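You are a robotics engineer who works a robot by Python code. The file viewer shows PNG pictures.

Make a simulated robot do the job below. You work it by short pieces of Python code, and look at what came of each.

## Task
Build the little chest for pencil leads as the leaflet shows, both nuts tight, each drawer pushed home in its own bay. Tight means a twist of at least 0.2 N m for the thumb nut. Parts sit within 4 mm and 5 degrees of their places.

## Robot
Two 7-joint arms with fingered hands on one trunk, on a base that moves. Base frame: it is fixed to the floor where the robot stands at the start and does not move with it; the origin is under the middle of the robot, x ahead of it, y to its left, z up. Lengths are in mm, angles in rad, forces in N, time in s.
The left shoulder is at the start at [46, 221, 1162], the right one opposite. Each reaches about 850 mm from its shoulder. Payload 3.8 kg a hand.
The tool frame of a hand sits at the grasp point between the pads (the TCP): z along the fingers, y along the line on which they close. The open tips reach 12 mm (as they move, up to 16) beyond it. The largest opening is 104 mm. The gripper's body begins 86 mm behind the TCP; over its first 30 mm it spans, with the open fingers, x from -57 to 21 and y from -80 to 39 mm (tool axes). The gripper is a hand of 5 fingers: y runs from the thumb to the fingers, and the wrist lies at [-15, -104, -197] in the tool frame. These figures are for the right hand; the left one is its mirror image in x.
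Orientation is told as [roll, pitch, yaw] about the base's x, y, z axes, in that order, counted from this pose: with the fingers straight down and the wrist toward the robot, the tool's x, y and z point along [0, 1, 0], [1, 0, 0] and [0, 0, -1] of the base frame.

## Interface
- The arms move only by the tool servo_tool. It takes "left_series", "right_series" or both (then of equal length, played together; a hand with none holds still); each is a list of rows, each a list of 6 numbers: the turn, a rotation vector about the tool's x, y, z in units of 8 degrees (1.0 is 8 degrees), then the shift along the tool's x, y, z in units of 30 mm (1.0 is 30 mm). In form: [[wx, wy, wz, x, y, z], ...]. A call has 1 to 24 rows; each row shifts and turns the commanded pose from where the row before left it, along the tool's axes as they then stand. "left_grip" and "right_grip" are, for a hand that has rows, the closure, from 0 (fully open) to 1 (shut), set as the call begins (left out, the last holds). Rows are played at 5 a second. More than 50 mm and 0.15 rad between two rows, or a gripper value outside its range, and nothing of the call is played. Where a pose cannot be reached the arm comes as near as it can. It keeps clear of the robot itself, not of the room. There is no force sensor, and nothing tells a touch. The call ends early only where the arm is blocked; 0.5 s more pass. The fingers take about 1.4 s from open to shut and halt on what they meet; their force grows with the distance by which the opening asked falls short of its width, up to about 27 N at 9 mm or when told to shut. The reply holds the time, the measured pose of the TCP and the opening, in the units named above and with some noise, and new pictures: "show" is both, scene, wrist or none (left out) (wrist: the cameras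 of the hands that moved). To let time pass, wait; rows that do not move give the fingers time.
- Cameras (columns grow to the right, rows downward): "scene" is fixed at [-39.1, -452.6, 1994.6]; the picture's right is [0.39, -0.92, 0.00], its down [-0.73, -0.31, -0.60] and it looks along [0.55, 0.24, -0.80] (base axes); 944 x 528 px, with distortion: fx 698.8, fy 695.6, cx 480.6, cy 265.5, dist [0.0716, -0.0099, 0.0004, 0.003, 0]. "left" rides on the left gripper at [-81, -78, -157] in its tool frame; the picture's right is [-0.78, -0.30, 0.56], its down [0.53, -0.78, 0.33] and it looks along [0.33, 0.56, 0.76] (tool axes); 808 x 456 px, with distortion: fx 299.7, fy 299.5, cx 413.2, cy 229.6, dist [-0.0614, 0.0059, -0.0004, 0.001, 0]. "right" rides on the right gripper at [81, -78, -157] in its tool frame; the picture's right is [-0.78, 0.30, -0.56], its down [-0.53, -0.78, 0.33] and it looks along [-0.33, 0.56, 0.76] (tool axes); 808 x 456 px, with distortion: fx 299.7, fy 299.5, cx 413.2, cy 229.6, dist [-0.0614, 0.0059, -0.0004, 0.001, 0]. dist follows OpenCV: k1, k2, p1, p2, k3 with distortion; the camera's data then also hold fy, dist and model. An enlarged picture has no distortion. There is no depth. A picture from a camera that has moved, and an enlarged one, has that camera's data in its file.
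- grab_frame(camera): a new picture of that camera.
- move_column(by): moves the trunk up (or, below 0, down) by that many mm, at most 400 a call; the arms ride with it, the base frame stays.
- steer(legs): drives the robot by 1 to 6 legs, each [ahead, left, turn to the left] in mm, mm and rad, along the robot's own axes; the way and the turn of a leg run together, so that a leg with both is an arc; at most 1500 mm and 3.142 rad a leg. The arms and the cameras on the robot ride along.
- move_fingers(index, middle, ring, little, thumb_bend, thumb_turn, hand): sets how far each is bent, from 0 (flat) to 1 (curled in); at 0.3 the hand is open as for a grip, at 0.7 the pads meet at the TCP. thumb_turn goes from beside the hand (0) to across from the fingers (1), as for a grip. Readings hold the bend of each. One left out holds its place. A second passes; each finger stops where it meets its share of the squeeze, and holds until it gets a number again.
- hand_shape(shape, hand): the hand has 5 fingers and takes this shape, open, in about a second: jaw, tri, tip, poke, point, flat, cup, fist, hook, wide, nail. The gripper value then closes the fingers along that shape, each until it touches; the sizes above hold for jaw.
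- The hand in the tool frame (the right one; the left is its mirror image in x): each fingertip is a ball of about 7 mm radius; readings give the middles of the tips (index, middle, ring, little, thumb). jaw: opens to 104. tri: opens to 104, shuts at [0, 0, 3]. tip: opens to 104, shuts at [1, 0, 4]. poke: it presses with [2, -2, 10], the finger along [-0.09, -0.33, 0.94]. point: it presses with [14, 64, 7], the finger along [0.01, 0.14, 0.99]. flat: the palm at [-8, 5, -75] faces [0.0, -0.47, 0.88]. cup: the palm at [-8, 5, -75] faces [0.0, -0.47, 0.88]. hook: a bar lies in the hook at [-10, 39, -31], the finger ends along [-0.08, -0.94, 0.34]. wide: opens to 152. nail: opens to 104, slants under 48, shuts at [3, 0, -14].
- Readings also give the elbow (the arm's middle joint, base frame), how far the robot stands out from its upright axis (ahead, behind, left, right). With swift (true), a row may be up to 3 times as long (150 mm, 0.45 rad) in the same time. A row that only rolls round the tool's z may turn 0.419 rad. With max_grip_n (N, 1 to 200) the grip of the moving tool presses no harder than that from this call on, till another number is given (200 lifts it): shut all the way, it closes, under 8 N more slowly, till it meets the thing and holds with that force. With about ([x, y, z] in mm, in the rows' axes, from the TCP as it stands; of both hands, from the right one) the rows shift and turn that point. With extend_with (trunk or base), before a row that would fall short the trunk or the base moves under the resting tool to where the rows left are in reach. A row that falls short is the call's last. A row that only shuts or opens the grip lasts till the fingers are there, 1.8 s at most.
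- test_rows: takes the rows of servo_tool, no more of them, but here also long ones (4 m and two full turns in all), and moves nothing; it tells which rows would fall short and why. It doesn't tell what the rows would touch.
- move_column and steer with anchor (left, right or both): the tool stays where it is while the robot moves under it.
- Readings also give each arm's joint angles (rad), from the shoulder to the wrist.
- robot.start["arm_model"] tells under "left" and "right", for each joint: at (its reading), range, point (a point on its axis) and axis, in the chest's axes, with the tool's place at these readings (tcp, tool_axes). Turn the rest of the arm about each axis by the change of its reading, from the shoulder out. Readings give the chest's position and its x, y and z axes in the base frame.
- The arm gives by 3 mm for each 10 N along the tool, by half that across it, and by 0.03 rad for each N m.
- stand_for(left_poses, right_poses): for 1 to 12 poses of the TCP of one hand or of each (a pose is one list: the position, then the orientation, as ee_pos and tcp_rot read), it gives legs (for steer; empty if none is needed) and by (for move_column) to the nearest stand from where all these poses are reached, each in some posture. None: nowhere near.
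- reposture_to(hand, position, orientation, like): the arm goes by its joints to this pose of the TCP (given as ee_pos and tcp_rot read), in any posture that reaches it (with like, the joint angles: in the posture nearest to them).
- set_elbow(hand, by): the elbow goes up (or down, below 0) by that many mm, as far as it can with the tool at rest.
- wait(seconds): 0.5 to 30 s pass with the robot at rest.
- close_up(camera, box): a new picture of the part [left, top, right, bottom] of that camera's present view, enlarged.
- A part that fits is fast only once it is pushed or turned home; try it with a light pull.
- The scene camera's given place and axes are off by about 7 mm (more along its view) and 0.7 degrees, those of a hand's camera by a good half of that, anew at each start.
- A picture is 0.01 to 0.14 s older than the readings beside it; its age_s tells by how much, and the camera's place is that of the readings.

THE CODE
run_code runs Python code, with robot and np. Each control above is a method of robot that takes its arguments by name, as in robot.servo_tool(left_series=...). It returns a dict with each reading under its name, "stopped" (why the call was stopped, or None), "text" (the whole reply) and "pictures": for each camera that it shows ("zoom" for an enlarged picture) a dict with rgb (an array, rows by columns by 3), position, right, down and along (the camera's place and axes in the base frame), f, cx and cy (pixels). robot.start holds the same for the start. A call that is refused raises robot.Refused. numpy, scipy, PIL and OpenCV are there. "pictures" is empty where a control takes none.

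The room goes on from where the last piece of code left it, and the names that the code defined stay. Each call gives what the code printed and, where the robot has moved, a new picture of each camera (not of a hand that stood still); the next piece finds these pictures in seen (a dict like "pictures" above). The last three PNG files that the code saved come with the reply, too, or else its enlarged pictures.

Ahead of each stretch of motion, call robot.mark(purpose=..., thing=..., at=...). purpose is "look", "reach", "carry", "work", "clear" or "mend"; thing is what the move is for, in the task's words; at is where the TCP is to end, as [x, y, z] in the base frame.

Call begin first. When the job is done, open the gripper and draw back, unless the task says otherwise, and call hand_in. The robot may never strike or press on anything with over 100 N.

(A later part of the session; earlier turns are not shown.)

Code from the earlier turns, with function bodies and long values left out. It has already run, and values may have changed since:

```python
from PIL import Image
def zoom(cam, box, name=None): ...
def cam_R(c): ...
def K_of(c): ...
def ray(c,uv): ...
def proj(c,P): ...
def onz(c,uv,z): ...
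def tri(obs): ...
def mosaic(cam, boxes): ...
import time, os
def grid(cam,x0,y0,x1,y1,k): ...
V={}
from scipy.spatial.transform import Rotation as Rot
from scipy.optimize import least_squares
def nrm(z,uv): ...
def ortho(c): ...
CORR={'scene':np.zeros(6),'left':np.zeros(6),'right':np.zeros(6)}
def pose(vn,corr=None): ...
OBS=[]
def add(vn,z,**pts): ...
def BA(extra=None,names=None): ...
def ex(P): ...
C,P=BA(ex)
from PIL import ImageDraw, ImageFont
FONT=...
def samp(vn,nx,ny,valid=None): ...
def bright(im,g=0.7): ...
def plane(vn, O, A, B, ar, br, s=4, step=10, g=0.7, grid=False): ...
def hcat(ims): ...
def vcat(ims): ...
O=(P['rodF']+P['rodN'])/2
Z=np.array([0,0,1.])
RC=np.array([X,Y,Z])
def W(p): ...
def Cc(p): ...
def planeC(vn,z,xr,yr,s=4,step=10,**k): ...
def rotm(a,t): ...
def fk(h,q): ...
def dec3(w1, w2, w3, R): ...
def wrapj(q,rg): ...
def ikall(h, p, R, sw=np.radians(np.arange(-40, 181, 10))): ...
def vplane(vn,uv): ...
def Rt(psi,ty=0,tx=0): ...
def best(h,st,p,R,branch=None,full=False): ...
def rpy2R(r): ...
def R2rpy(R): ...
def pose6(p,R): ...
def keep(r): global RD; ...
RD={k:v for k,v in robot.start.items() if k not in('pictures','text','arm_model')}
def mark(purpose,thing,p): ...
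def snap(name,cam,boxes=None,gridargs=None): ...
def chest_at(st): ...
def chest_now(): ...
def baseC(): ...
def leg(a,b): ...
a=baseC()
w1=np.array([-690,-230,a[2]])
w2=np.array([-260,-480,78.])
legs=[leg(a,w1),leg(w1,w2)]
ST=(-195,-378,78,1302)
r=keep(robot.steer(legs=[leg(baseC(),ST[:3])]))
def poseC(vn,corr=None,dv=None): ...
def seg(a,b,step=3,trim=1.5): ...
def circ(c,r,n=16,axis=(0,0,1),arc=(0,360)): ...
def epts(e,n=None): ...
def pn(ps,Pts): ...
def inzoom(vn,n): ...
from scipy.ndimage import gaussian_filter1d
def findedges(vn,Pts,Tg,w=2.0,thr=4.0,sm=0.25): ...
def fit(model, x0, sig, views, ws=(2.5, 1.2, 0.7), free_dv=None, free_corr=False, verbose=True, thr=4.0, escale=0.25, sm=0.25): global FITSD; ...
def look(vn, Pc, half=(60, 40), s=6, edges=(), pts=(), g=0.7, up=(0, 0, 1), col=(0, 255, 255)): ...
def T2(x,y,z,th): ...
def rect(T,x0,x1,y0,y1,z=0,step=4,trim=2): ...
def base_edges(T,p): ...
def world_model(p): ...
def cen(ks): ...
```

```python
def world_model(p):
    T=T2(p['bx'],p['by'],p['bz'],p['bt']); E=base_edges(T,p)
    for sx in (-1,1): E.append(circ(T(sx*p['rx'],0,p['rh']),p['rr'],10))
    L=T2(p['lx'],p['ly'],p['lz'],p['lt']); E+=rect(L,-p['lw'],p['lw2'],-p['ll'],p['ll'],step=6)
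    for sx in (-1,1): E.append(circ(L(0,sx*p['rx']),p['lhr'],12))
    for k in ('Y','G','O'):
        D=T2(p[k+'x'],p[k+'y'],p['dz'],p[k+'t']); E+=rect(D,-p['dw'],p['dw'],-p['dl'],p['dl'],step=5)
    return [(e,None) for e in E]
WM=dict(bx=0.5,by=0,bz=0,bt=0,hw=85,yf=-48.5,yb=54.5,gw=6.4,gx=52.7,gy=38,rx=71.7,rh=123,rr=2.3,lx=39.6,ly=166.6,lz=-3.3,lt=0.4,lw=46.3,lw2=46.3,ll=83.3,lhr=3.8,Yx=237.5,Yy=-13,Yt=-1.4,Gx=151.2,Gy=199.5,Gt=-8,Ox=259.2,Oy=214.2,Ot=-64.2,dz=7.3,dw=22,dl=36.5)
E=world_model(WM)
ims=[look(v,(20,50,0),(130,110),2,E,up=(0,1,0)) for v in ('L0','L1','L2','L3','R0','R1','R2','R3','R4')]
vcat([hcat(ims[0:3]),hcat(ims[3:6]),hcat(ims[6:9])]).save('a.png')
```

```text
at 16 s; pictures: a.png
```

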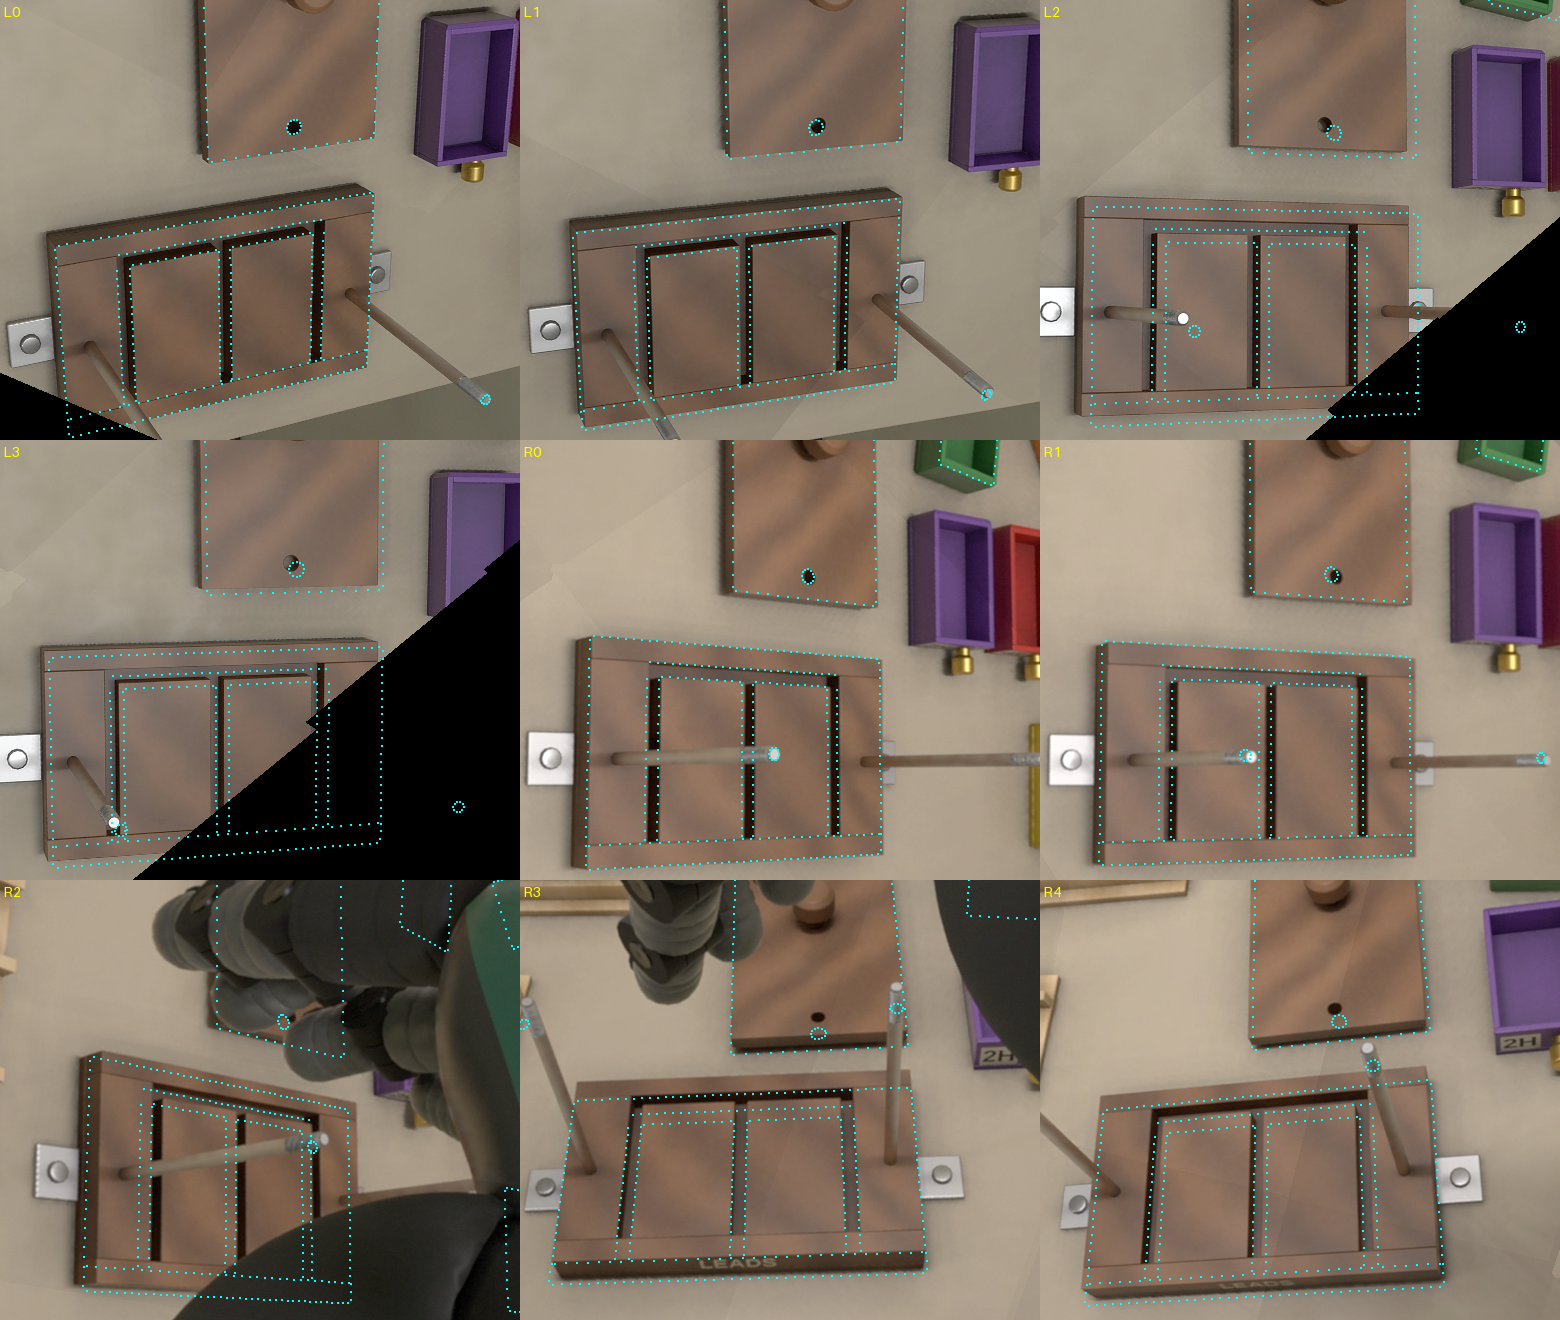

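```python
def lastn(vn,uv):
    l=V[vn]['last']; d=np.array([(uv[0]-l['cx'])/l['f'],(uv[1]-l['cy'])/l['f'],1])@cam_R(l); q=poseC(vn)[1]@d; return q[:2]/q[2]
def addl(vn,**pts):
    for k,uv in pts.items(): OBS.append((vn,k,lastn(vn,uv),V[vn]['last']['f']*1.5))
addl('L2',lhR=(285,124),rodN=(143,318),bBN=(45,197),bBF=(368,206),bFN=(42,415),boltN=(11,312),lc1=(366,151),lc2=(199,146))
addl('L3',lhR=(291,123),rodN=(114,382),bBN=(44,211),bBF=(377,201),bFN=(49,420),boltN=(17,319),lc1=(378,144),lc2=(201,148))
addl('R1',lhR=(295,136),rodN=(211,317),rodF=(506,320),boltN=(32,320))
addl('R2',rodN=(323,259),boltN=(58,291),bBN=(101,172),bBF=(357,223))
addl('R3',lhR=(298,137),rodF=(377,107),rodN=(7,122),bBN=(57,202),bBF=(390,190),boltN=(25,306),bFF=(408,373),bFN=(31,379))
addl('R4',lhR=(295,129),rodF=(327,168),bBN=(60,216),bBF=(386,186),boltN=(38,324),bFF=(406,389),bFN=(41,408))
addl('L1',lhR=(298,125),rodF=(466,391),boltN=(30,330))
C,P=BA(ex)
for k in C: print(k,C[k][:3],np.degrees(C[k][3:]))
for k in ('rodF','rodN','bBF','bFF','lhL','lhR','y1','nA','slA'): print(k,Cc(P[k]))
```

```text
bad R0 bFF [ 3.18 -2.19]
bad R0 bFN [4.63 1.87]
bad R0 rodF [ 2.65 -2.38]
bad R0 y4 [ 3.89 -3.48]
bad L0 bFF [-5.77 -1.67]
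bad L0 bFN [-3.6   1.46]
bad L0 bBN [5.6  2.41]
bad S0 y3 [0.86 2.92]
bad L2 lhR [ 7.95 -7.36]
bad L2 rodN [12.01 -9.09]
bad L2 bBN [ 2.67 -5.75]
bad L2 bBF [ 3.8  -9.42]
bad L2 bFN [ 8.53 -4.86]
bad L2 boltN [ 6.15 -8.02]
bad L2 lc1 [ 2.   -6.25]
bad L2 lc2 [ 0.38 -6.86]
bad L3 bBF [-3.65  1.38]
bad L3 bFN [-4.94  1.86]
bad L3 lc1 [-8.34  8.19]
bad L3 lc2 [-0.48  4.64]
bad R1 lhR [-1.34  3.93]
bad R1 rodN [-11.8    6.97]
bad R1 rodF [-5.49  3.49]
bad R1 boltN [-5.67  6.07]
bad R2 bBF [0.64 4.54]
bad R3 lhR [-2.97 -3.02]
bad R3 rodF [-2.89 -4.74]
bad R3 rodN [-1.04 -7.31]
bad R3 bBN [-4.   -3.82]
bad R3 bBF [-4.42 -3.76]
bad R3 boltN [-2.73 -5.5 ]
bad R3 bFN [-7.71 -2.35]
bad R4 rodF [3.33 2.23]
bad R4 boltN [ 3.   -1.92]
bad L1 lhR [-0.95  3.81]
bad L1 boltN [-1.45  5.61]
scene [ 1.94 -9.92 18.05] [-0.81  0.35  0.39]
left [-2.8   2.44  0.11] [0.17 0.48 0.12]
right [-0.86 -8.06  4.51] [-0.55 -0.24  0.01]
rodF [ 67.35   3.27 128.79]
rodN [-74.84   4.68 128.87]
bBF [80.49 56.43  6.57]
bFF [ 82.41 -44.84   6.51]
lhL [ 34.37 237.6    3.74]
lhR [35.95 96.32  3.72]
y1 [249.55  24.09  14.73]
nA [252.49  96.61  13.45]
slA [258.29 130.24  95.2 ]
at 16 s; pictures: none, as the robot has not moved
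```

```python
V['L0']['rd']=V['R0']['rd']={k:v for k,v in robot.start.items() if k not in('pictures','text','arm_model')}
for vn,v in V.items():
    if v['cam']=='scene': continue
    h=v['cam'];rd=v['rd'];R=rpy2R(rd[h+'_tcp_rot']);p=np.array(rd[h+'_ee_pos'])
    Rc_=ortho(v['c']); pc=np.array(v['c']['position'])
    cp=np.array(rd['chest position']);cR=Rot.from_matrix(np.array(rd['chest axes']).T).as_matrix()
    pf,Rf,_,_=fk(h,np.array(rd[h+'_joint angles']))
    print(vn,R.T@(pc-p),np.round(Rot.from_matrix(R.T@Rc_.T).as_rotvec()*1000,1),'| z',pc[2],np.round(Rc_[:,2],4).tolist(),'| fk',R.T@(cp+cR@pf-p),np.round(Rot.from_matrix(R.T@cR@Rf).as_rotvec()*1000,1))
```

```text
L0 [ -80.34  -78.57 -155.04] [ -671.8  -674.1 -2505.6] | z 1268.8 [-0.5555, -0.3325, -0.7621] | fk [0.7  0.17 2.81] [0.8 0.5 1.6]
R0 [  80.78  -77.96 -158.48] [-674.  670. 2508.] | z 1263.3 [0.5567, -0.3323, -0.7613] | fk [-0.59 -0.12 -0.93] [-1.2 -0.9  0.2]
L1 [ -82.59  -79.1  -156.74] [ -678.2  -671.  -2507.1] | z 1403.8 [-0.5559, -0.3285, -0.7636] | fk [ 0.   -0.51  0.93] [-1.1  1.7 -1.5]
R1 [  81.1   -76.63 -158.19] [-674.7  669.4 2508.3] | z 1399.3 [0.5555, -0.3279, -0.7641] | fk [ 0.06 -0.33  1.66] [-0.2 -1.1  1.6]
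R2 [  79.34  -76.05 -157.31] [-674.1  671.9 2505.1] | z 1249.2 [0.5595, -0.3326, -0.7592] | fk [ 0.5   0.42 -0.74] [-0.3  0.3 -0.9]
L2 [ -79.5   -78.42 -156.77] [ -674.2  -672.  -2506.2] | z 1403.5 [-0.5567, -0.3288, -0.7629] | fk [ 0.89 -0.5  -1.43] [-0.3 -0.5 -0.9]
R3 [  78.24  -77.17 -157.29] [-673.6  672.8 2506.6] | z 1248.0 [0.5596, -0.3331, -0.7589] | fk [ 0.21  1.21 -0.67] [1.8 1.4 1.1]
L3 [ -80.69  -76.53 -156.8 ] [ -674.   -673.2 -2509. ] | z 1404.2 [-0.5555, -0.3295, -0.7634] | fk [ 1.37  0.04 -0.44] [-1.5 -0.5 -2.5]
R4 [  80.    -78.27 -156.34] [-673.2  673.6 2507.3] | z 1249.0 [0.5587, -0.3323, -0.7599] | fk [ 0.22 -0.2   1.59] [-0.4  1.3  1.4]
at 16 s; pictures: none, as the robot has not moved
```

```python
CORR.update(C)
HV=['L0','L1','L2','L3','R0','R1','R2','R3','R4']
# new chest frame from this fit
O=(P['rodF']+P['rodN'])/2; O[2]=P['bBF'][2]
X=P['rodF']-P['rodN']; X[2]=0; X/=np.linalg.norm(X); Y=np.cross(Z,X); RC=np.array([X,Y,Z]); print(O,np.degrees(np.arctan2(X[1],X[0])))
for vn in HV+['S0']:
    ob=[o for o in OBS if o[0]==vn]
    def r_(y):
        ps=poseC(vn,None,y*np.r_[2,2,2,.003,.003,.003]); return np.r_[np.concatenate([(pn(ps,Cc(P[k]))[0]-n)*f/1.5 for _,k,n,f in ob]),y]
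    s=least_squares(r_,np.zeros(6),loss='soft_l1'); V[vn]['dv']=s.x*np.r_[2,2,2,.003,.003,.003]; print(vn,V[vn]['dv'][:3],V[vn]['dv'][3:]*1000)
c_=cen(['lhL','lhR']); WM.update(bx=0,lx=c_[0],ly=c_[1],lz=c_[2])
for k,ks in (('Y','y'),('G','g'),('O','o')):
    c_=cen([ks+str(i) for i in (1,2,3,4)]); WM[k+'x'],WM[k+'y'],WM['dz']=c_
V['S0']['z']=V['S1']['z']+V['S0']['z'][:14]
for z_ in V['S1']['z']: z_['f']+=0.0
t0=time.time()
sg={'*':2.,'bx':.01,'by':.01,'bz':.01,'bt':.01}
WM=fit(world_model,WM,sg,HV+['S1'] if False else HV,ws=(2.0,1.2,0.7),free_dv={v:np.r_[2,2,2,.003,.003,.003] for v in HV})
print(WM,time.time()-t0)
for vn in HV: print(vn,V[vn]['dv'][:3],V[vn]['dv'][3:]*1000)
E=world_model(WM)
ims=[look(v,(20,50,0),(130,110),2,E,up=(0,1,0)) for v in HV]
vcat([hcat(ims[0:3]),hcat(ims[3:6]),hcat(ims[6:9])]).save('a.png')
```

```text
[ 670.69 -200.72  818.07] -4.832477600761548
L0 [-0.51  0.18 -0.18] [ 0.76 -1.26 -0.66]
L1 [-0.4   0.51  1.47] [ 1.46  0.27 -1.48]
L2 [ 2.38 -0.82  1.87] [1.08 1.76 2.9 ]
L3 [ 1.21 -0.51 -0.93] [ 0.48  2.45 -0.04]
R0 [-0.39  0.13  1.09] [-2.15 -0.61  0.64]
R1 [-2.7   1.38 -0.41] [-1.27 -0.9  -0.66]
R2 [0.4  0.24 0.1 ] [-0.24  0.57 -1.96]
R3 [-0.86 -0.62  1.71] [-1.78  0.15  1.6 ]
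R4 [ 0.78  0.41 -0.11] [-0.22  1.7  -0.7 ]
S0 [0.59 0.16 0.31] [-0.08  0.45 -0.04]
{'L0': (560, 0.08), 'L1': (585, 0.11), 'L2': (501, 0.12), 'L3': (418, 0.17), 'R0': (584, 0.11), 'R1': (587, 0.13), 'R2': (354, 0.23), 'R3': (471, 0.16), 'R4': (516, 0.12)}
{'bx': -0.0, 'by': -0.0, 'bz': 0.0, 'bt': 0.01, 'hw': 83.53, 'yf': -47.75, 'yb': 53.97, 'gw': 6.71, 'gx': 51.91, 'gy': 37.44, 'rx': 70.8, 'rh': 121.73, 'rr': 1.97, 'lx': 37.99, 'ly': 164.53, 'lz': -3.91, 'lt': 0.55, 'lw': 45.62, 'lw2': 45.7, 'll': 82.72, 'lhr': 3.82, 'Yx': 233.63, 'Yy': -12.29, 'Yt': -1.57, 'Gx': 148.73, 'Gy': 197.72, 'Gt': -8.32, 'Ox': 254.18, 'Oy': 212.14, 'Ot': -64.01, 'dz': 5.84, 'dw': 21.96, 'dl': 36.71} 13.260238885879517
L0 [ 0.38  1.61 -0.42] [ 1.85 -1.34 -3.94]
L1 [-1.98  1.68 -1.77] [ 1.02 -2.95 -2.48]
L2 [ 2.16 -1.31 -0.7 ] [ 3.88 -0.15  0.37]
L3 [ 0.73 -0.49 -2.26] [ 1.87  0.8  -0.08]
R0 [-0.73  0.6  -0.62] [ 1.22 -0.7  -2.8 ]
R1 [-1.3   0.65 -1.86] [ 1.54  0.32 -1.83]
R2 [-1.31  0.17  0.55] [ 2.86  0.28 -5.03]
R3 [-1.65 -0.9  -0.43] [ 0.78  1.36 -2.49]
R4 [-0.43  0.16 -0.75] [ 1.13 -0.24 -3.68]
at 16 s; pictures: a.png
```

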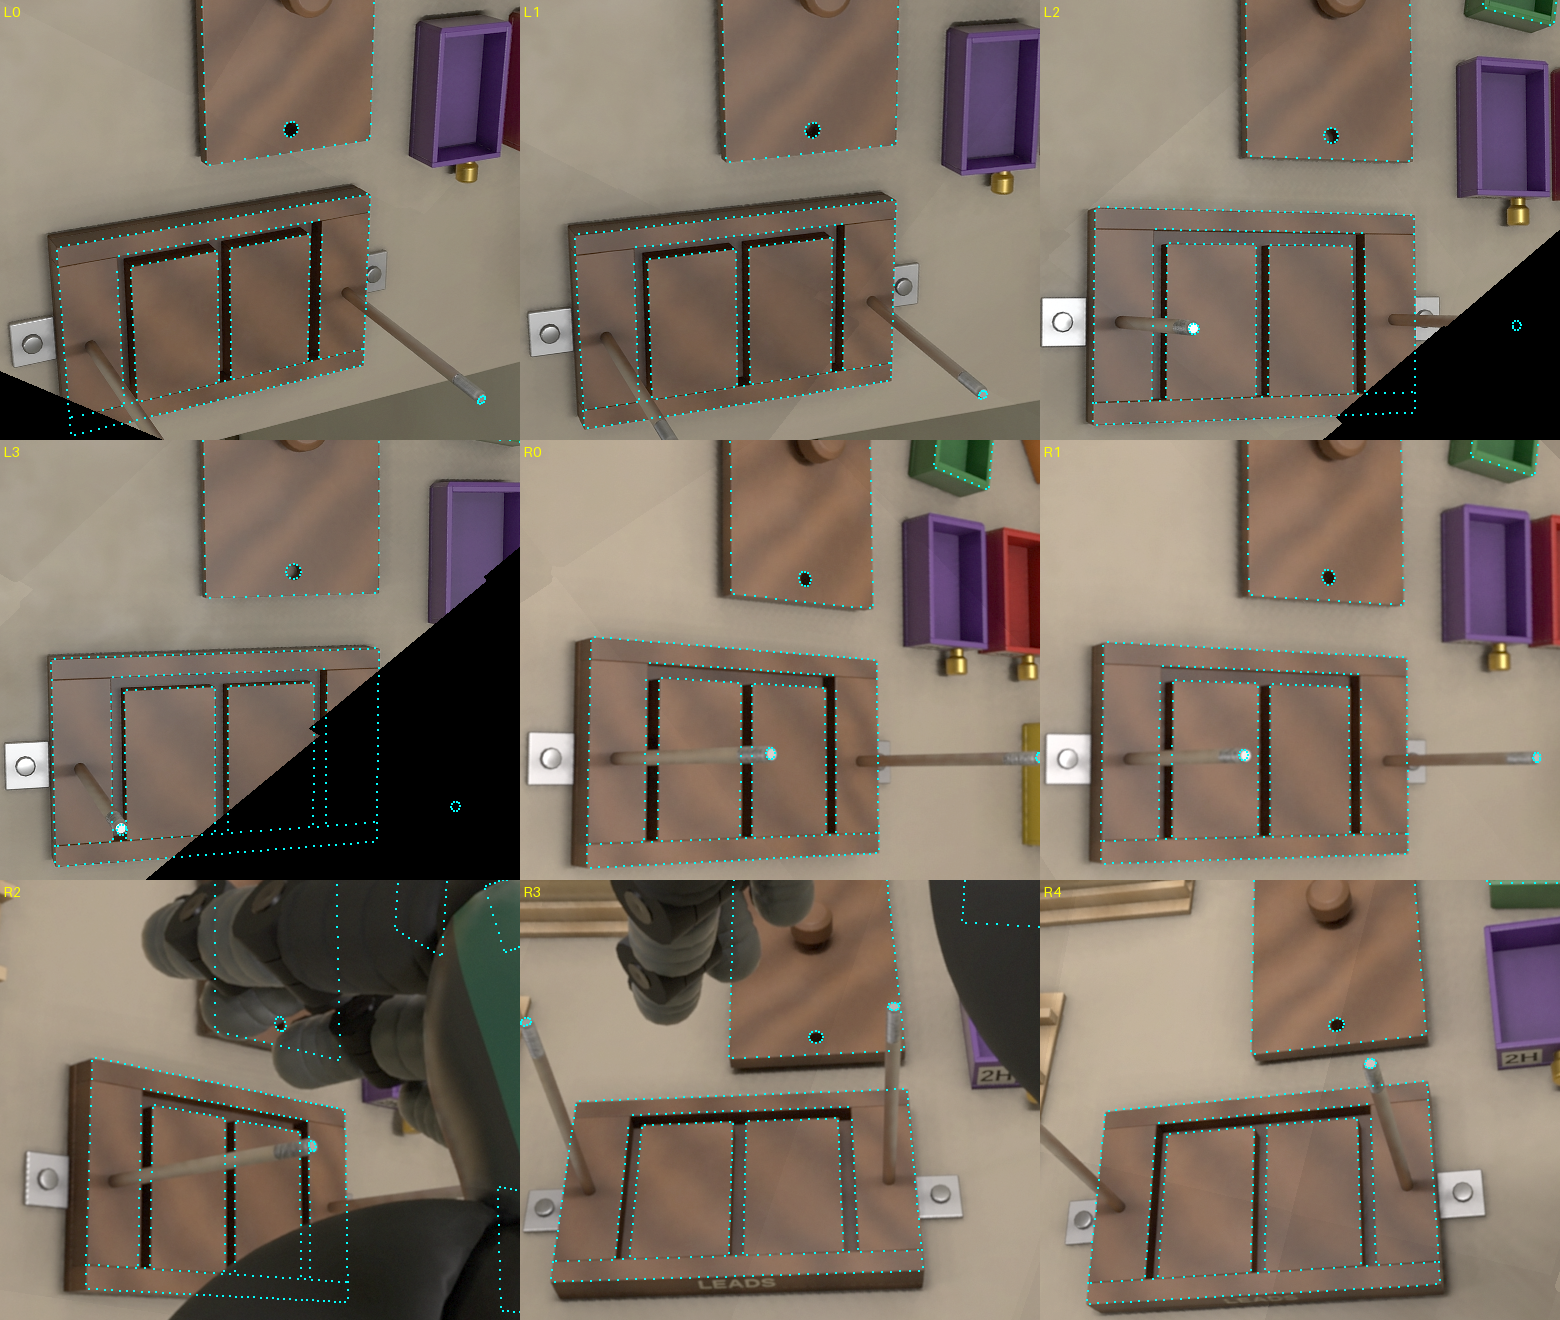

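```python
DVS=np.r_[.8,.8,.8,.0012,.0012,.0012]
def reframe():
    global O,RC,X,Y
    T=rotm([0,0,1],np.radians(WM['bt'])); o=np.array([WM['bx'],WM['by'],WM['bz']])
    for k,zk in (('l','lz'),('Y',None),('G',None),('O',None)):
        q=T.T@(np.array([WM[k+'x'],WM[k+'y'],0])-o); WM[k+'x'],WM[k+'y']=q[:2]; WM[k+'t']-=WM['bt']
    WM['lz']-=o[2];WM['dz']-=o[2]
    O=W(o); RC=T.T@RC; X,Y=RC[0],RC[1]; WM.update(bx=0,by=0,bz=0,bt=0)
for it in range(2):
    WM=fit(world_model,WM,{'*':6.},HV,ws=(1.0,0.7),free_dv={v:DVS for v in HV},free_corr=True); print({k:round(FITSD[k],2) for k in ('bx','by','bz','bt','rx')}); reframe()
print(WM,O,np.degrees(np.arctan2(X[1],X[0])))
for k in CORR: print(k,CORR[k][:3],np.degrees(CORR[k][3:]))
for vn in HV: print(vn,V[vn]['dv'][:3],V[vn]['dv'][3:]*1000)
V['S0']['dv']=np.zeros(6); V['S0']['z']=V['S1']['z']+V['S0']['z']
E=world_model(WM)
look('S0',(100,90,0),(230,170),3,E,up=(0,1,0)).save('a.png')
```

```text
{'L0': (551, 0.06), 'L1': (576, 0.08), 'L2': (498, 0.11), 'L3': (424, 0.09), 'R0': (572, 0.1), 'R1': (575, 0.12), 'R2': (339, 0.23), 'R3': (461, 0.1), 'R4': (514, 0.1)}
{'bx': np.float64(0.47), 'by': np.float64(0.45), 'bz': np.float64(2.04), 'bt': np.float64(0.12), 'rx': np.float64(0.19)}
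{'L0': (561, 0.06), 'L1': (584, 0.08), 'L2': (504, 0.1), 'L3': (430, 0.09), 'R0': (584, 0.1), 'R1': (585, 0.13), 'R2': (340, 0.23), 'R3': (462, 0.1), 'R4': (526, 0.1)}
{'bx': np.float64(0.47), 'by': np.float64(0.45), 'bz': np.float64(2.03), 'bt': np.float64(0.12), 'rx': np.float64(0.19)}
{'bx': 0, 'by': 0, 'bz': 0, 'bt': 0, 'hw': 83.58, 'yf': -47.65, 'yb': 53.85, 'gw': 6.65, 'gx': 51.85, 'gy': 37.4, 'rx': 70.83, 'rh': 120.94, 'rr': 1.98, 'lx': np.float64(38.208699612559435), 'ly': np.float64(164.43333382838532), 'lz': np.float64(-3.99), 'lt': 0.47, 'lw': 45.67, 'lw2': 45.75, 'll': 82.72, 'lhr': 3.82, 'Yx': np.float64(235.4578304601484), 'Yy': np.float64(-12.45109533334371), 'Yt': -1.61, 'Gx': np.float64(149.77450462379537), 'Gy': np.float64(197.68386242861786), 'Gt': -8.22, 'Ox': np.float64(256.7171244795292), 'Oy': np.float64(212.6851976489241), 'Ot': -64.12, 'dz': np.float64(5.03), 'dw': 22.03, 'dl': 37.05} [ 671.37 -201.44  820.1 ] -4.362477600761548
scene [-0. -0.  0.] [-0. -0.  0.]
left [ 0.65  3.42 -4.03] [ 0.13 -0.04 -0.13]
right [-1.03 -5.08  3.85] [-0.21 -0.15 -0.06]
L0 [0.24 0.8  0.57] [ 0.79 -0.65  0.  ]
L1 [-0.72  0.59 -0.37] [ 0.09  0.52 -0.38]
L2 [ 1.29 -0.37  0.33] [ 0.1  -1.77  0.61]
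L3 [-0.01  0.1  -0.56] [-0.27  0.77 -0.18]
R0 [ 0.95 -0.41  0.22] [ 0.13 -0.02  0.55]
R1 [-0.56  0.12 -0.91] [0.01 0.57 1.34]
R2 [-0.01 -0.71  0.32] [ 0.02 -0.39 -1.65]
R3 [-1.06 -0.66  0.34] [-0.4  0.3  0.4]
R4 [-0.12  0.54  0.02] [ 0.19 -0.19 -0.67]
at 16 s; pictures: a.png
```

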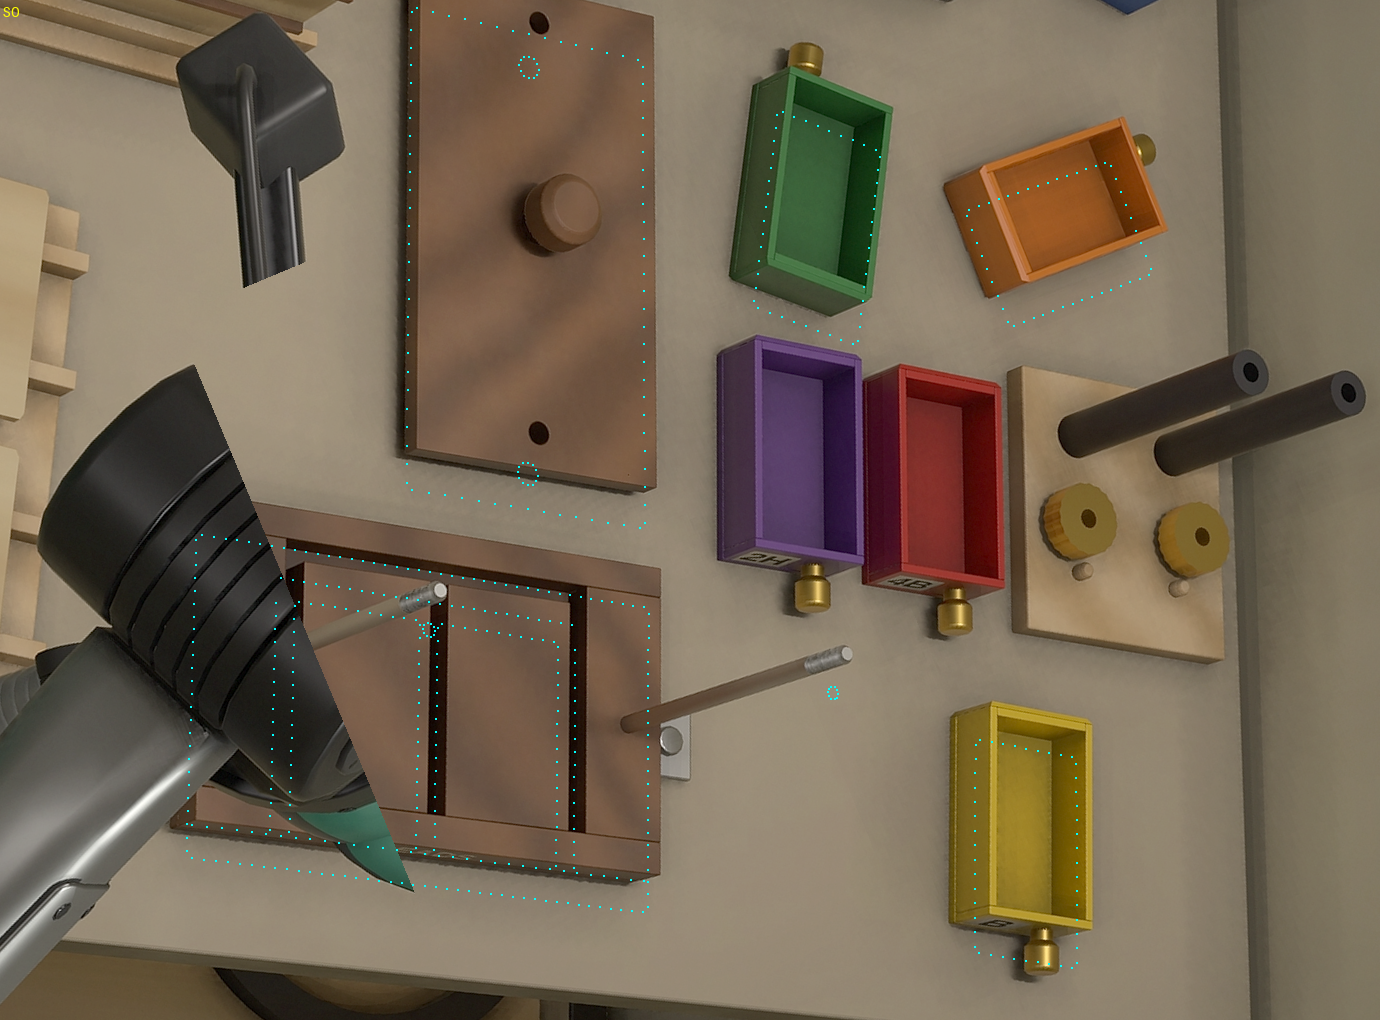

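```python
CORR['scene']=C['scene'].copy()
V['S0']['z']=V['S0']['z'][len(V['S1']['z']):]
T_=T2(0,0,0,0); L_=T2(WM['lx'],WM['ly'],WM['lz'],WM['lt'])
kn={'rodF':(70.8,0,121),'lhL':L_(0,70.8),'lhR':L_(0,-70.8),'bBF':(83.6,53.85,0),'y3':T2(WM['Yx'],WM['Yy'],5,WM['Yt'])(-22,-37),'o2':T2(WM['Ox'],WM['Oy'],5,WM['Ot'])(22,37),'g1':T2(WM['Gx'],WM['Gy'],5,WM['Gt'])(-22,37)}
ob=[o for o in OBS if o[0]=='S0' and o[1] in kn]; CSs=np.r_[5,5,8,.008,.008,.008]
s=least_squares(lambda y:np.r_[np.concatenate([(pn(poseC('S0',{'scene':y*CSs}),np.array(kn[k],float))[0]-n)*f/1.5 for _,k,n,f in ob]),y],np.zeros(6),loss='soft_l1'); CORR['scene']=s.x*CSs; print(s.fun)
# shelves and panels
def panel_top(T,l,t): return [seg(T(-l,-t),T(l,-t),3),seg(T(-l,t),T(l,t),3)]
def wm2(p):
    E=world_model(p)
    for k in '1234':
        E+=[(e,None) for e in rect(T2(p['s%sx'%k],p['s%sy'%k],p['sz'],p['s%st'%k]),-p['sw'],p['sw'],-p['sl'],p['sl'],step=4,trim=5)]
    return E
WM.update(s1x=-243,s1y=113,s1t=-4,s2x=-166,s2y=107,s2t=-4,s3x=-250,s3y=26,s3t=-4,s4x=-173,s4y=23,s4t=-3,sz=0,sw=22.5,sl=37)
hcat([plane(v,W([0,0,0]),RC[0],RC[1],(-310,-120),(-30,170),3,10,grid=True) for v in ('L3','R4','S0')]).save('a.png')
```

```text
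[  0.73   0.    -0.17  -0.37  -0.5   -1.44  -0.41  -0.29   0.88  -0.34   1.33   2.76 -33.34  32.59  -0.02  -0.26  -0.    -0.13   0.54  -0.83   0.94   0.38]
at 16 s; pictures: a.png
```

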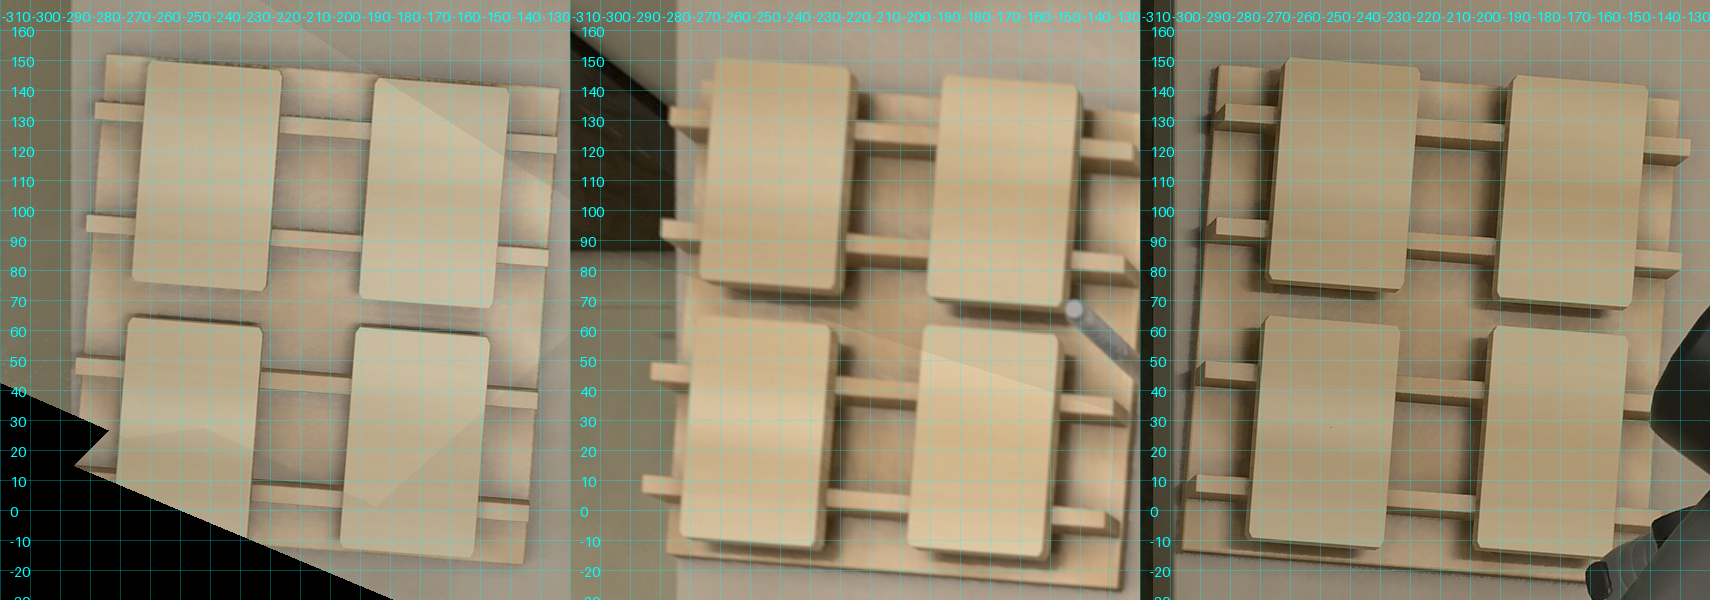

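```python
WM.update(s1x=-251,s1y=111.5,s1t=-4.3,s2x=-175,s2y=106,s2t=-4,s3x=-258,s3y=26,s3t=-4,s4x=-182,s4y=23,s4t=-4,sz=0.5,sw=22.3,sl=36.8)
AV=HV+['S0','S1']
WM=fit(wm2,WM,{'*':6.},AV,ws=(1.5,1.0,0.7),free_dv={v:DVS for v in HV},free_corr=True); print({k:round(FITSD[k],2) for k in ('bx','by','bz','bt','rx')})
print(WM)
for k in CORR: print(k,CORR[k][:3],np.degrees(CORR[k][3:]))
vcat([hcat([planeC(v,93,(-290,-30),(190,310),3,10,grid=True) for v in vs]) for vs in (('L0','L1'),('L2','L3'),('R1','R2'),('R4','S0'))]).save('a.png')
```

```text
{'L0': (615, 0.06), 'L1': (660, 0.09), 'L2': (607, 0.09), 'L3': (534, 0.11), 'R0': (690, 0.1), 'R1': (688, 0.13), 'R2': (475, 0.16), 'R3': (557, 0.1), 'R4': (630, 0.1), 'S0': (678, 0.06), 'S1': (498, 0.05)}
{'bx': np.float64(0.45), 'by': np.float64(0.44), 'bz': np.float64(1.88), 'bt': np.float64(0.11), 'rx': np.float64(0.17)}
{'bx': 0.15, 'by': -0.03, 'bz': 0.33, 'bt': 0.06, 'hw': 83.63, 'yf': -47.64, 'yb': 53.92, 'gw': 6.66, 'gx': 51.88, 'gy': 37.42, 'rx': 70.86, 'rh': 121.05, 'rr': 1.97, 'lx': 38.18, 'ly': 164.59, 'lz': -3.72, 'lt': 0.56, 'lw': 45.71, 'lw2': 45.77, 'll': 82.79, 'lhr': 3.83, 'Yx': 235.8, 'Yy': -12.17, 'Yt': -1.56, 'Gx': 149.75, 'Gy': 197.98, 'Gt': -8.13, 'Ox': 256.75, 'Oy': 213.17, 'Ot': -64.03, 'dz': 5.37, 'dw': 22.05, 'dl': 37.08, 's1x': -250.25, 's1y': 111.7, 's1t': -4.12, 's2x': -174.84, 's2y': 106.08, 's2t': -4.6, 's3x': -257.7, 's3y': 26.24, 's3t': -4.28, 's4x': -181.48, 's4y': 23.11, 's4t': -4.07, 'sz': 1.56, 'sw': 22.33, 'sl': 36.87}
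scene [0.45 0.06 9.61] [-0.34  0.42  0.04]
left [ 0.5   3.57 -4.82] [ 0.1  -0.08 -0.2 ]
right [-0.54 -5.14  3.37] [-0.19 -0.16 -0.07]
at 16 s; pictures: a.png
```

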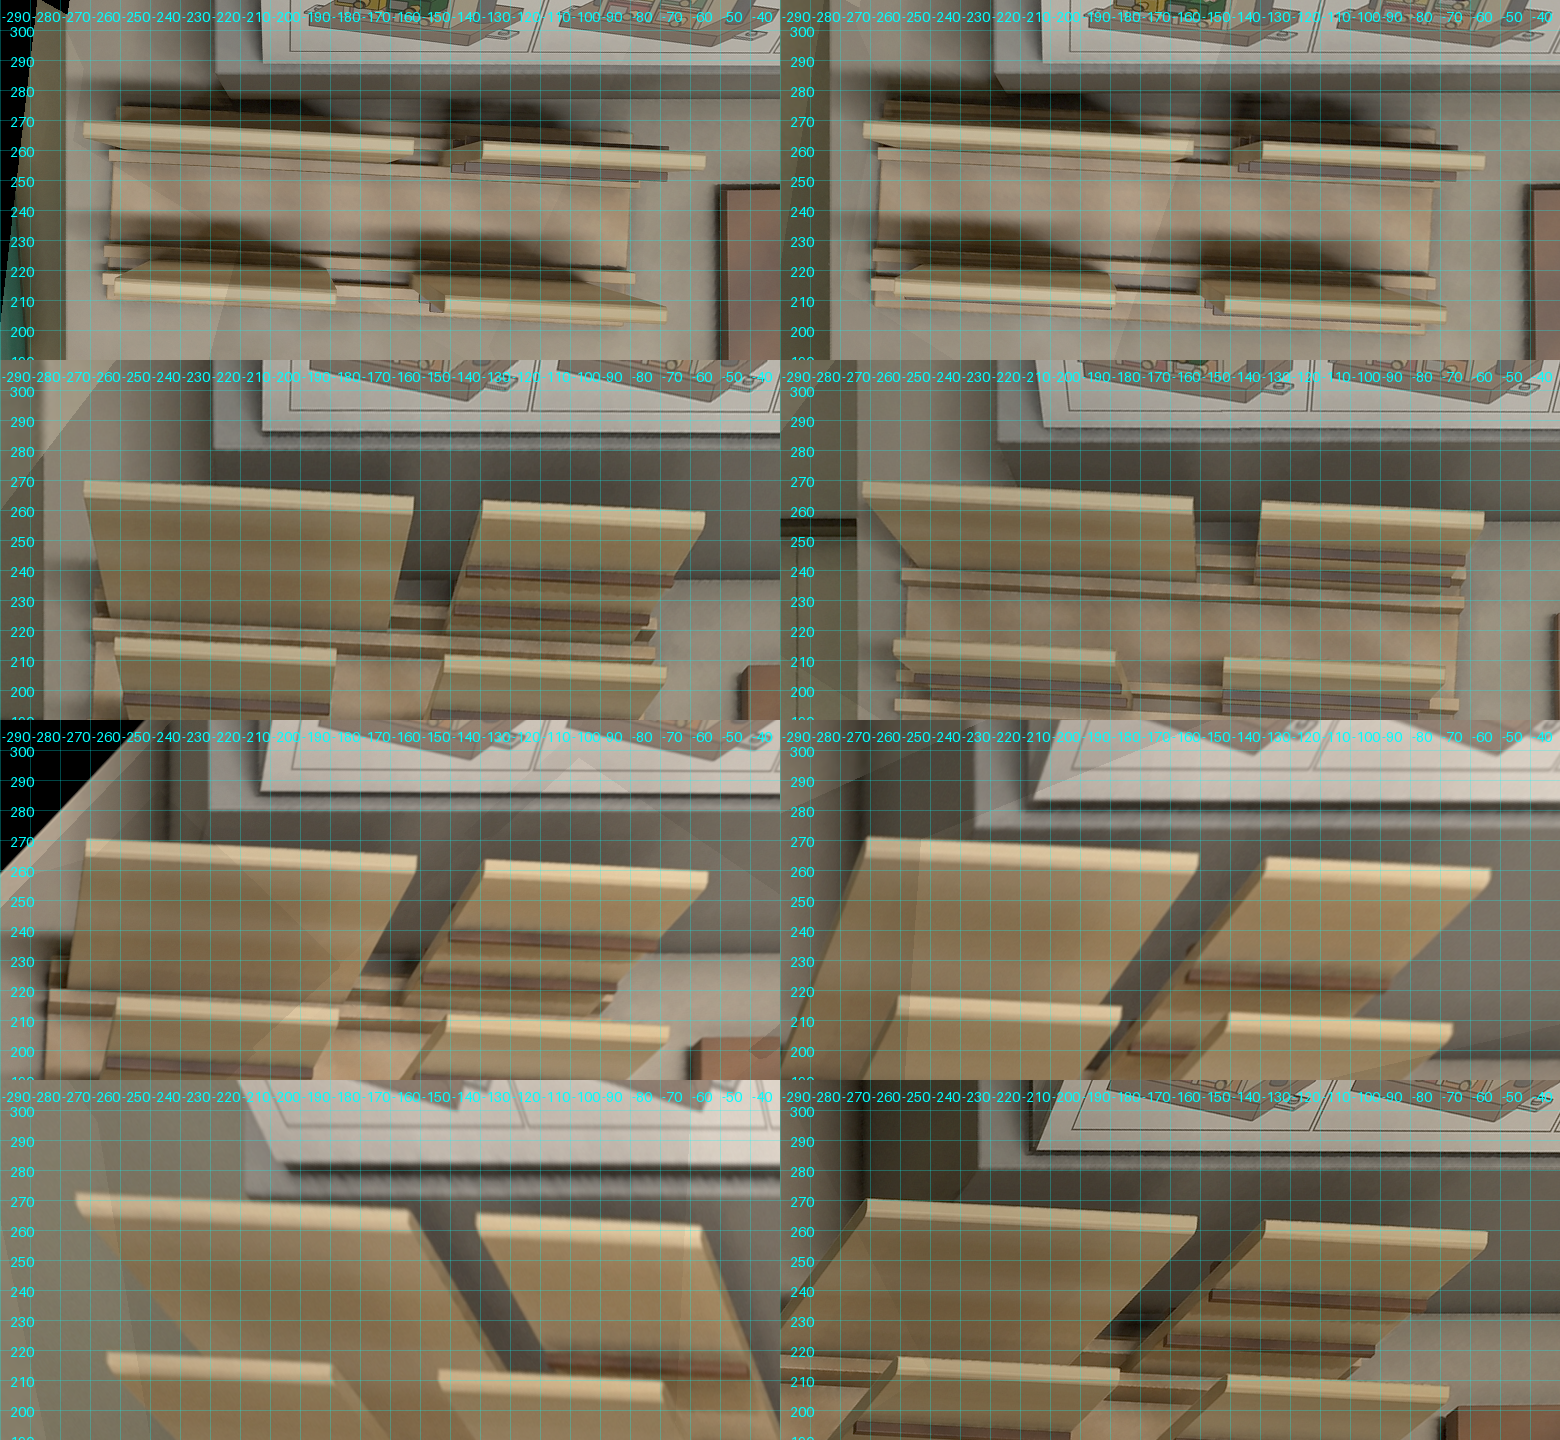

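```python
reframe()
def tcp(h,rd=None):
    rd=rd or RD; return Cc(rd[h+'_ee_pos']), RC@rpy2R(rd[h+'_tcp_rot'])
def rv(R): return Rot.from_matrix(R).as_rotvec()
def ex_(v): return Rot.from_rotvec(v).as_matrix()
def path(p0,R0,wps,v=45,w=0.135,blend=25,acc=True):
    # wps: (p,R[,v]) ; returns poses, one per row
    Ps=[np.array(p0,float)];Rs=[R0];Vs=[v]
    for wp in wps:
        Ps.append(np.array(wp[0],float) if wp[0] is not None else Ps[-1]); Rs.append(wp[1] if wp[1] is not None else Rs[-1]); Vs.append(wp[2] if len(wp)>2 else v)
    n=len(Ps)-1
    def at(u):
        i=min(int(u),n-1);f=u-i; return Ps[i]+(Ps[i+1]-Ps[i])*f, Rs[i]@ex_(rv(Rs[i].T@Rs[i+1])*f)
    Ls=[max(np.linalg.norm(Ps[i+1]-Ps[i]),1e-6) for i in range(n)]
    us=np.linspace(0,n,n*60+1); pts=[]
    for u in us:
        p,R=at(u); k=int(round(u))
        if 0<k<n and blend>0:
            a=min(blend/Ls[k-1],0.45);b=min(blend/Ls[k],0.45)
            if -a<u-k<b:
                t=0.5*(u-k+a)/a if u<k else 0.5+0.5*(u-k)/b
                p=(1-t)**2*at(k-a)[0]+2*t*(1-t)*Ps[k]+t*t*at(k+b)[0]
        pts.append((p,R))
    dp=np.array([np.linalg.norm(pts[i+1][0]-pts[i][0]) for i in range(len(us)-1)]); dr=np.array([np.linalg.norm(rv(pts[i][1].T@pts[i+1][1])) for i in range(len(us)-1)])
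    ds=np.maximum(np.maximum(dp,dr*45/w),1e-6); vm=np.array([Vs[min(int((us[i]+us[i+1])/2),n-1)+1] for i in range(len(us)-1)],float)
    vm=np.minimum(np.where(dp>1e-5,vm*ds/np.maximum(dp,1e-5),45),45)
    if acc:
        A=22.; vv=vm.copy(); pv=4.
        for i in range(len(vv)): vv[i]=min(vv[i],np.sqrt(pv*pv+2*A*ds[i])); pv=vv[i]
        pv=3.
        for i in range(len(vv))[::-1]: vv[i]=min(vv[i],np.sqrt(pv*pv+2*A*0.7*ds[i])); pv=vv[i]
        vm=vv
    t=np.r_[0,np.cumsum(ds/vm)]; N=max(1,int(np.ceil(t[-1]-0.05))); out=[]
    for k in range(1,N+1):
        x=np.interp(t[-1]*k/N,t,np.arange(len(t))); i=min(int(x),len(t)-2); f=x-i
        out.append((pts[i][0]+(pts[i+1][0]-pts[i][0])*f, pts[i][1]@ex_(rv(pts[i][1].T@pts[i+1][1])*f)))
    return out
def rows_of(p,R,poses):
    rows=[]
    for q,Q in poses:
        rows.append([float(x) for x in np.r_[rv(R.T@Q)/np.radians(8),R.T@(q-p)/30]]); p,R=q,Q
    return rows
CMD={h:tcp(h) for h in ('left','right')}
def state(h):
    p,R=tcp(h); c=CMD[h]; e=Cc(RD[h+'_elbow'])
    print(h,'t',RD['t'],'p',p,'err',p-c[0],'rot err(deg)',np.degrees(rv(R@c[1].T)),'w',RD[h+'_gripper_width'],'elb',e.round(),'q',np.array(RD[h+'_joint angles']),'chz',RD['chest position'][2])
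def play(ser,grip=None,force=None,quiet=False,**kw):
    n=max(len(s) for s in ser.values()); ser={h:list(s)+[s[-1]]*(n-len(s)) for h,s in ser.items()}
    nch=int(np.ceil(n/24)); sz=int(np.ceil(n/nch))
    for i in range(0,n,sz):
        a=dict(kw)
        for h,s in ser.items():
            a[h+'_series']=rows_of(*CMD[h],s[i:i+sz])
            if grip and h in grip and i==0: a[h+'_grip']=float(grip[h])
        if force and i==0: a['max_grip_n']=force
        r=keep(robot.servo_tool(**a))
        for h,s in ser.items(): CMD[h]=s[i:i+sz][-1]
        extra=[l for l in r['text'].split('\n') if l.split(':')[0] not in robot.start]
        if extra: print('NOTE',extra)
        if r['stopped'] or extra: break
    if not quiet:
        for h in ser: state(h)
    return r
def go(h,wps,grip=None,force=None,quiet=False,hold=0,**k):
    ps=path(*CMD[h],wps,**k); ps+=[ps[-1]]*hold
    return play({h:ps},None if grip is None else {h:grip},force,quiet)
def test(h,wps,**k):
    ps=path(*CMD[h],wps,**k); n=len(ps)
    if n>24: ps=[ps[i] for i in np.linspace(0,n-1,24).round().astype(int)]
    r=robot.test_rows(**{h+'_series':rows_of(*CMD[h],ps)}); print(n,'rows:',r['text'].split('\n')[0]); return r
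def tips(h): return np.array(RD[h+'_fingertips'])
print(CMD['left'][0])
r=test('left',[((-241,255,190),Rt(87.4))]); ft=Cc(r['left fingertips at the last pose, as now bent (base frame)']); print(ft-(np.array([-241,255,190])+tips('left')@Rt(87.4).T))
mark('reach','back panel',(-241,265.4,88))
r=keep(robot.hand_shape(shape='tri',hand='left')); print(RD['left_bend'],tips('left'),RD['left_gripper_width'])
```

```text
[-207.22  214.84  426.67]
7 rows: every row is in reach
[[-0.44  1.23  0.67]
 [-0.7   0.89  0.97]
 [-0.83  1.23  0.17]
 [-0.37  1.92  0.77]
 [ 0.56 -0.36  0.27]]
[0.31, 0.3, 0.93, 0.92, 0.3, 0.97] [[ -9.2  57.7   2.5]
 [  8.5  58.9   4.1]
 [ 25.1  -6.3 -51.8]
 [ 37.2  -8.4 -54.8]
 [  0.9 -58.    1.7]] 102.1
at 17 s; pictures: scene
```

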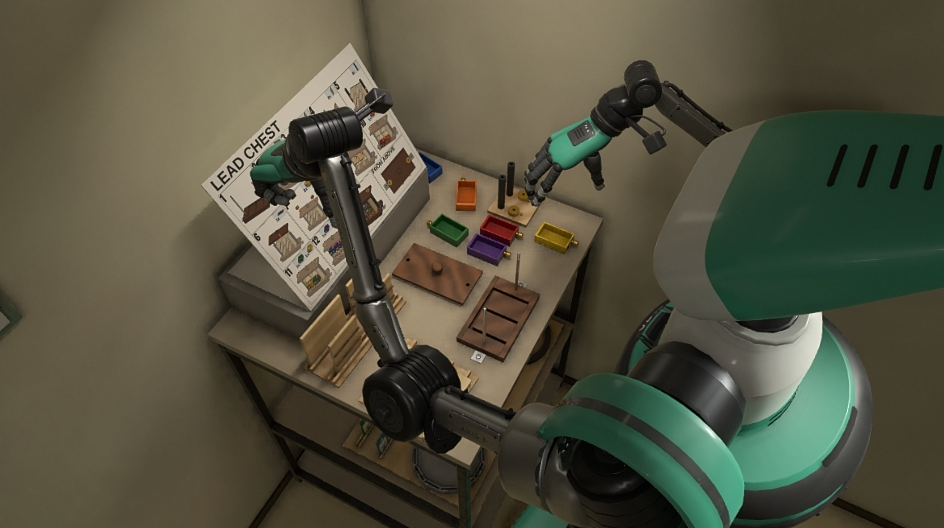

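```python
r=go('left',[((-245,255,200),Rt(87.4)),((-245,265.6,118),Rt(87.4),30)],grip=0.83)
print(tips('left'))
def snapat(name,cam,pts,k=4):
    # pictures enlarged k times round the given points of the chest frame
    snap(name,cam); c=V[name]['c']; Wc,Hc=(944,528) if cam=='scene' else (808,456); w,h=Wc/k,Hc/k
    uv=np.atleast_2d(proj(c,W(np.array(pts,float).reshape(-1,3))))
    if cam=='scene':
        n,_=pn(poseC(name),np.array(pts,float).reshape(-1,3)); uv=np.atleast_2d(proj(c,np.array(c['position'])+np.c_[n,np.ones(len(n))]@cam_R(c)))
    lo=np.maximum(uv.min(0)-12,0);hi=np.minimum(uv.max(0)+12,[Wc,Hc])
    V[name]['z']=grid(cam,lo[0],lo[1],hi[0],hi[1],k); return name
snapat('L4','left',[(-280,270,95),(-60,260,95),(-270,205,95),(-60,200,95),(-245,265,140),(-270,250,0)])
look('L4',(-225,255,95),(75,55),6,[seg((-272,266.8,94.5),(-162,261.8,94.5))],pts=tcp('left')[0]+tips('left')[[0,1,4]]@tcp('left')[1].T).save('a.png')
```

```text
NOTE ["left joints allow a turn about the tool's z of: [1.396, -1.222]"]
left t 19.5 p [-246.17  265.97  116.77] err [-1.17  0.37 -1.23] rot err(deg) [ 0.11 -0.18  0.15] w 16.5 elb [-426. -122.  265.] q [ 0.65  0.26 -0.44  1.31  0.15 -1.23  0.53] chz 1302.4
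[[ -8.2  14.2   4.4]
 [  8.4  16.2   4.2]
 [ 25.3  -6.8 -55.6]
 [ 37.1  -7.7 -61.8]
 [ -0.2 -17.5   2.6]]
at 20 s; pictures: scene, left, a.png
```

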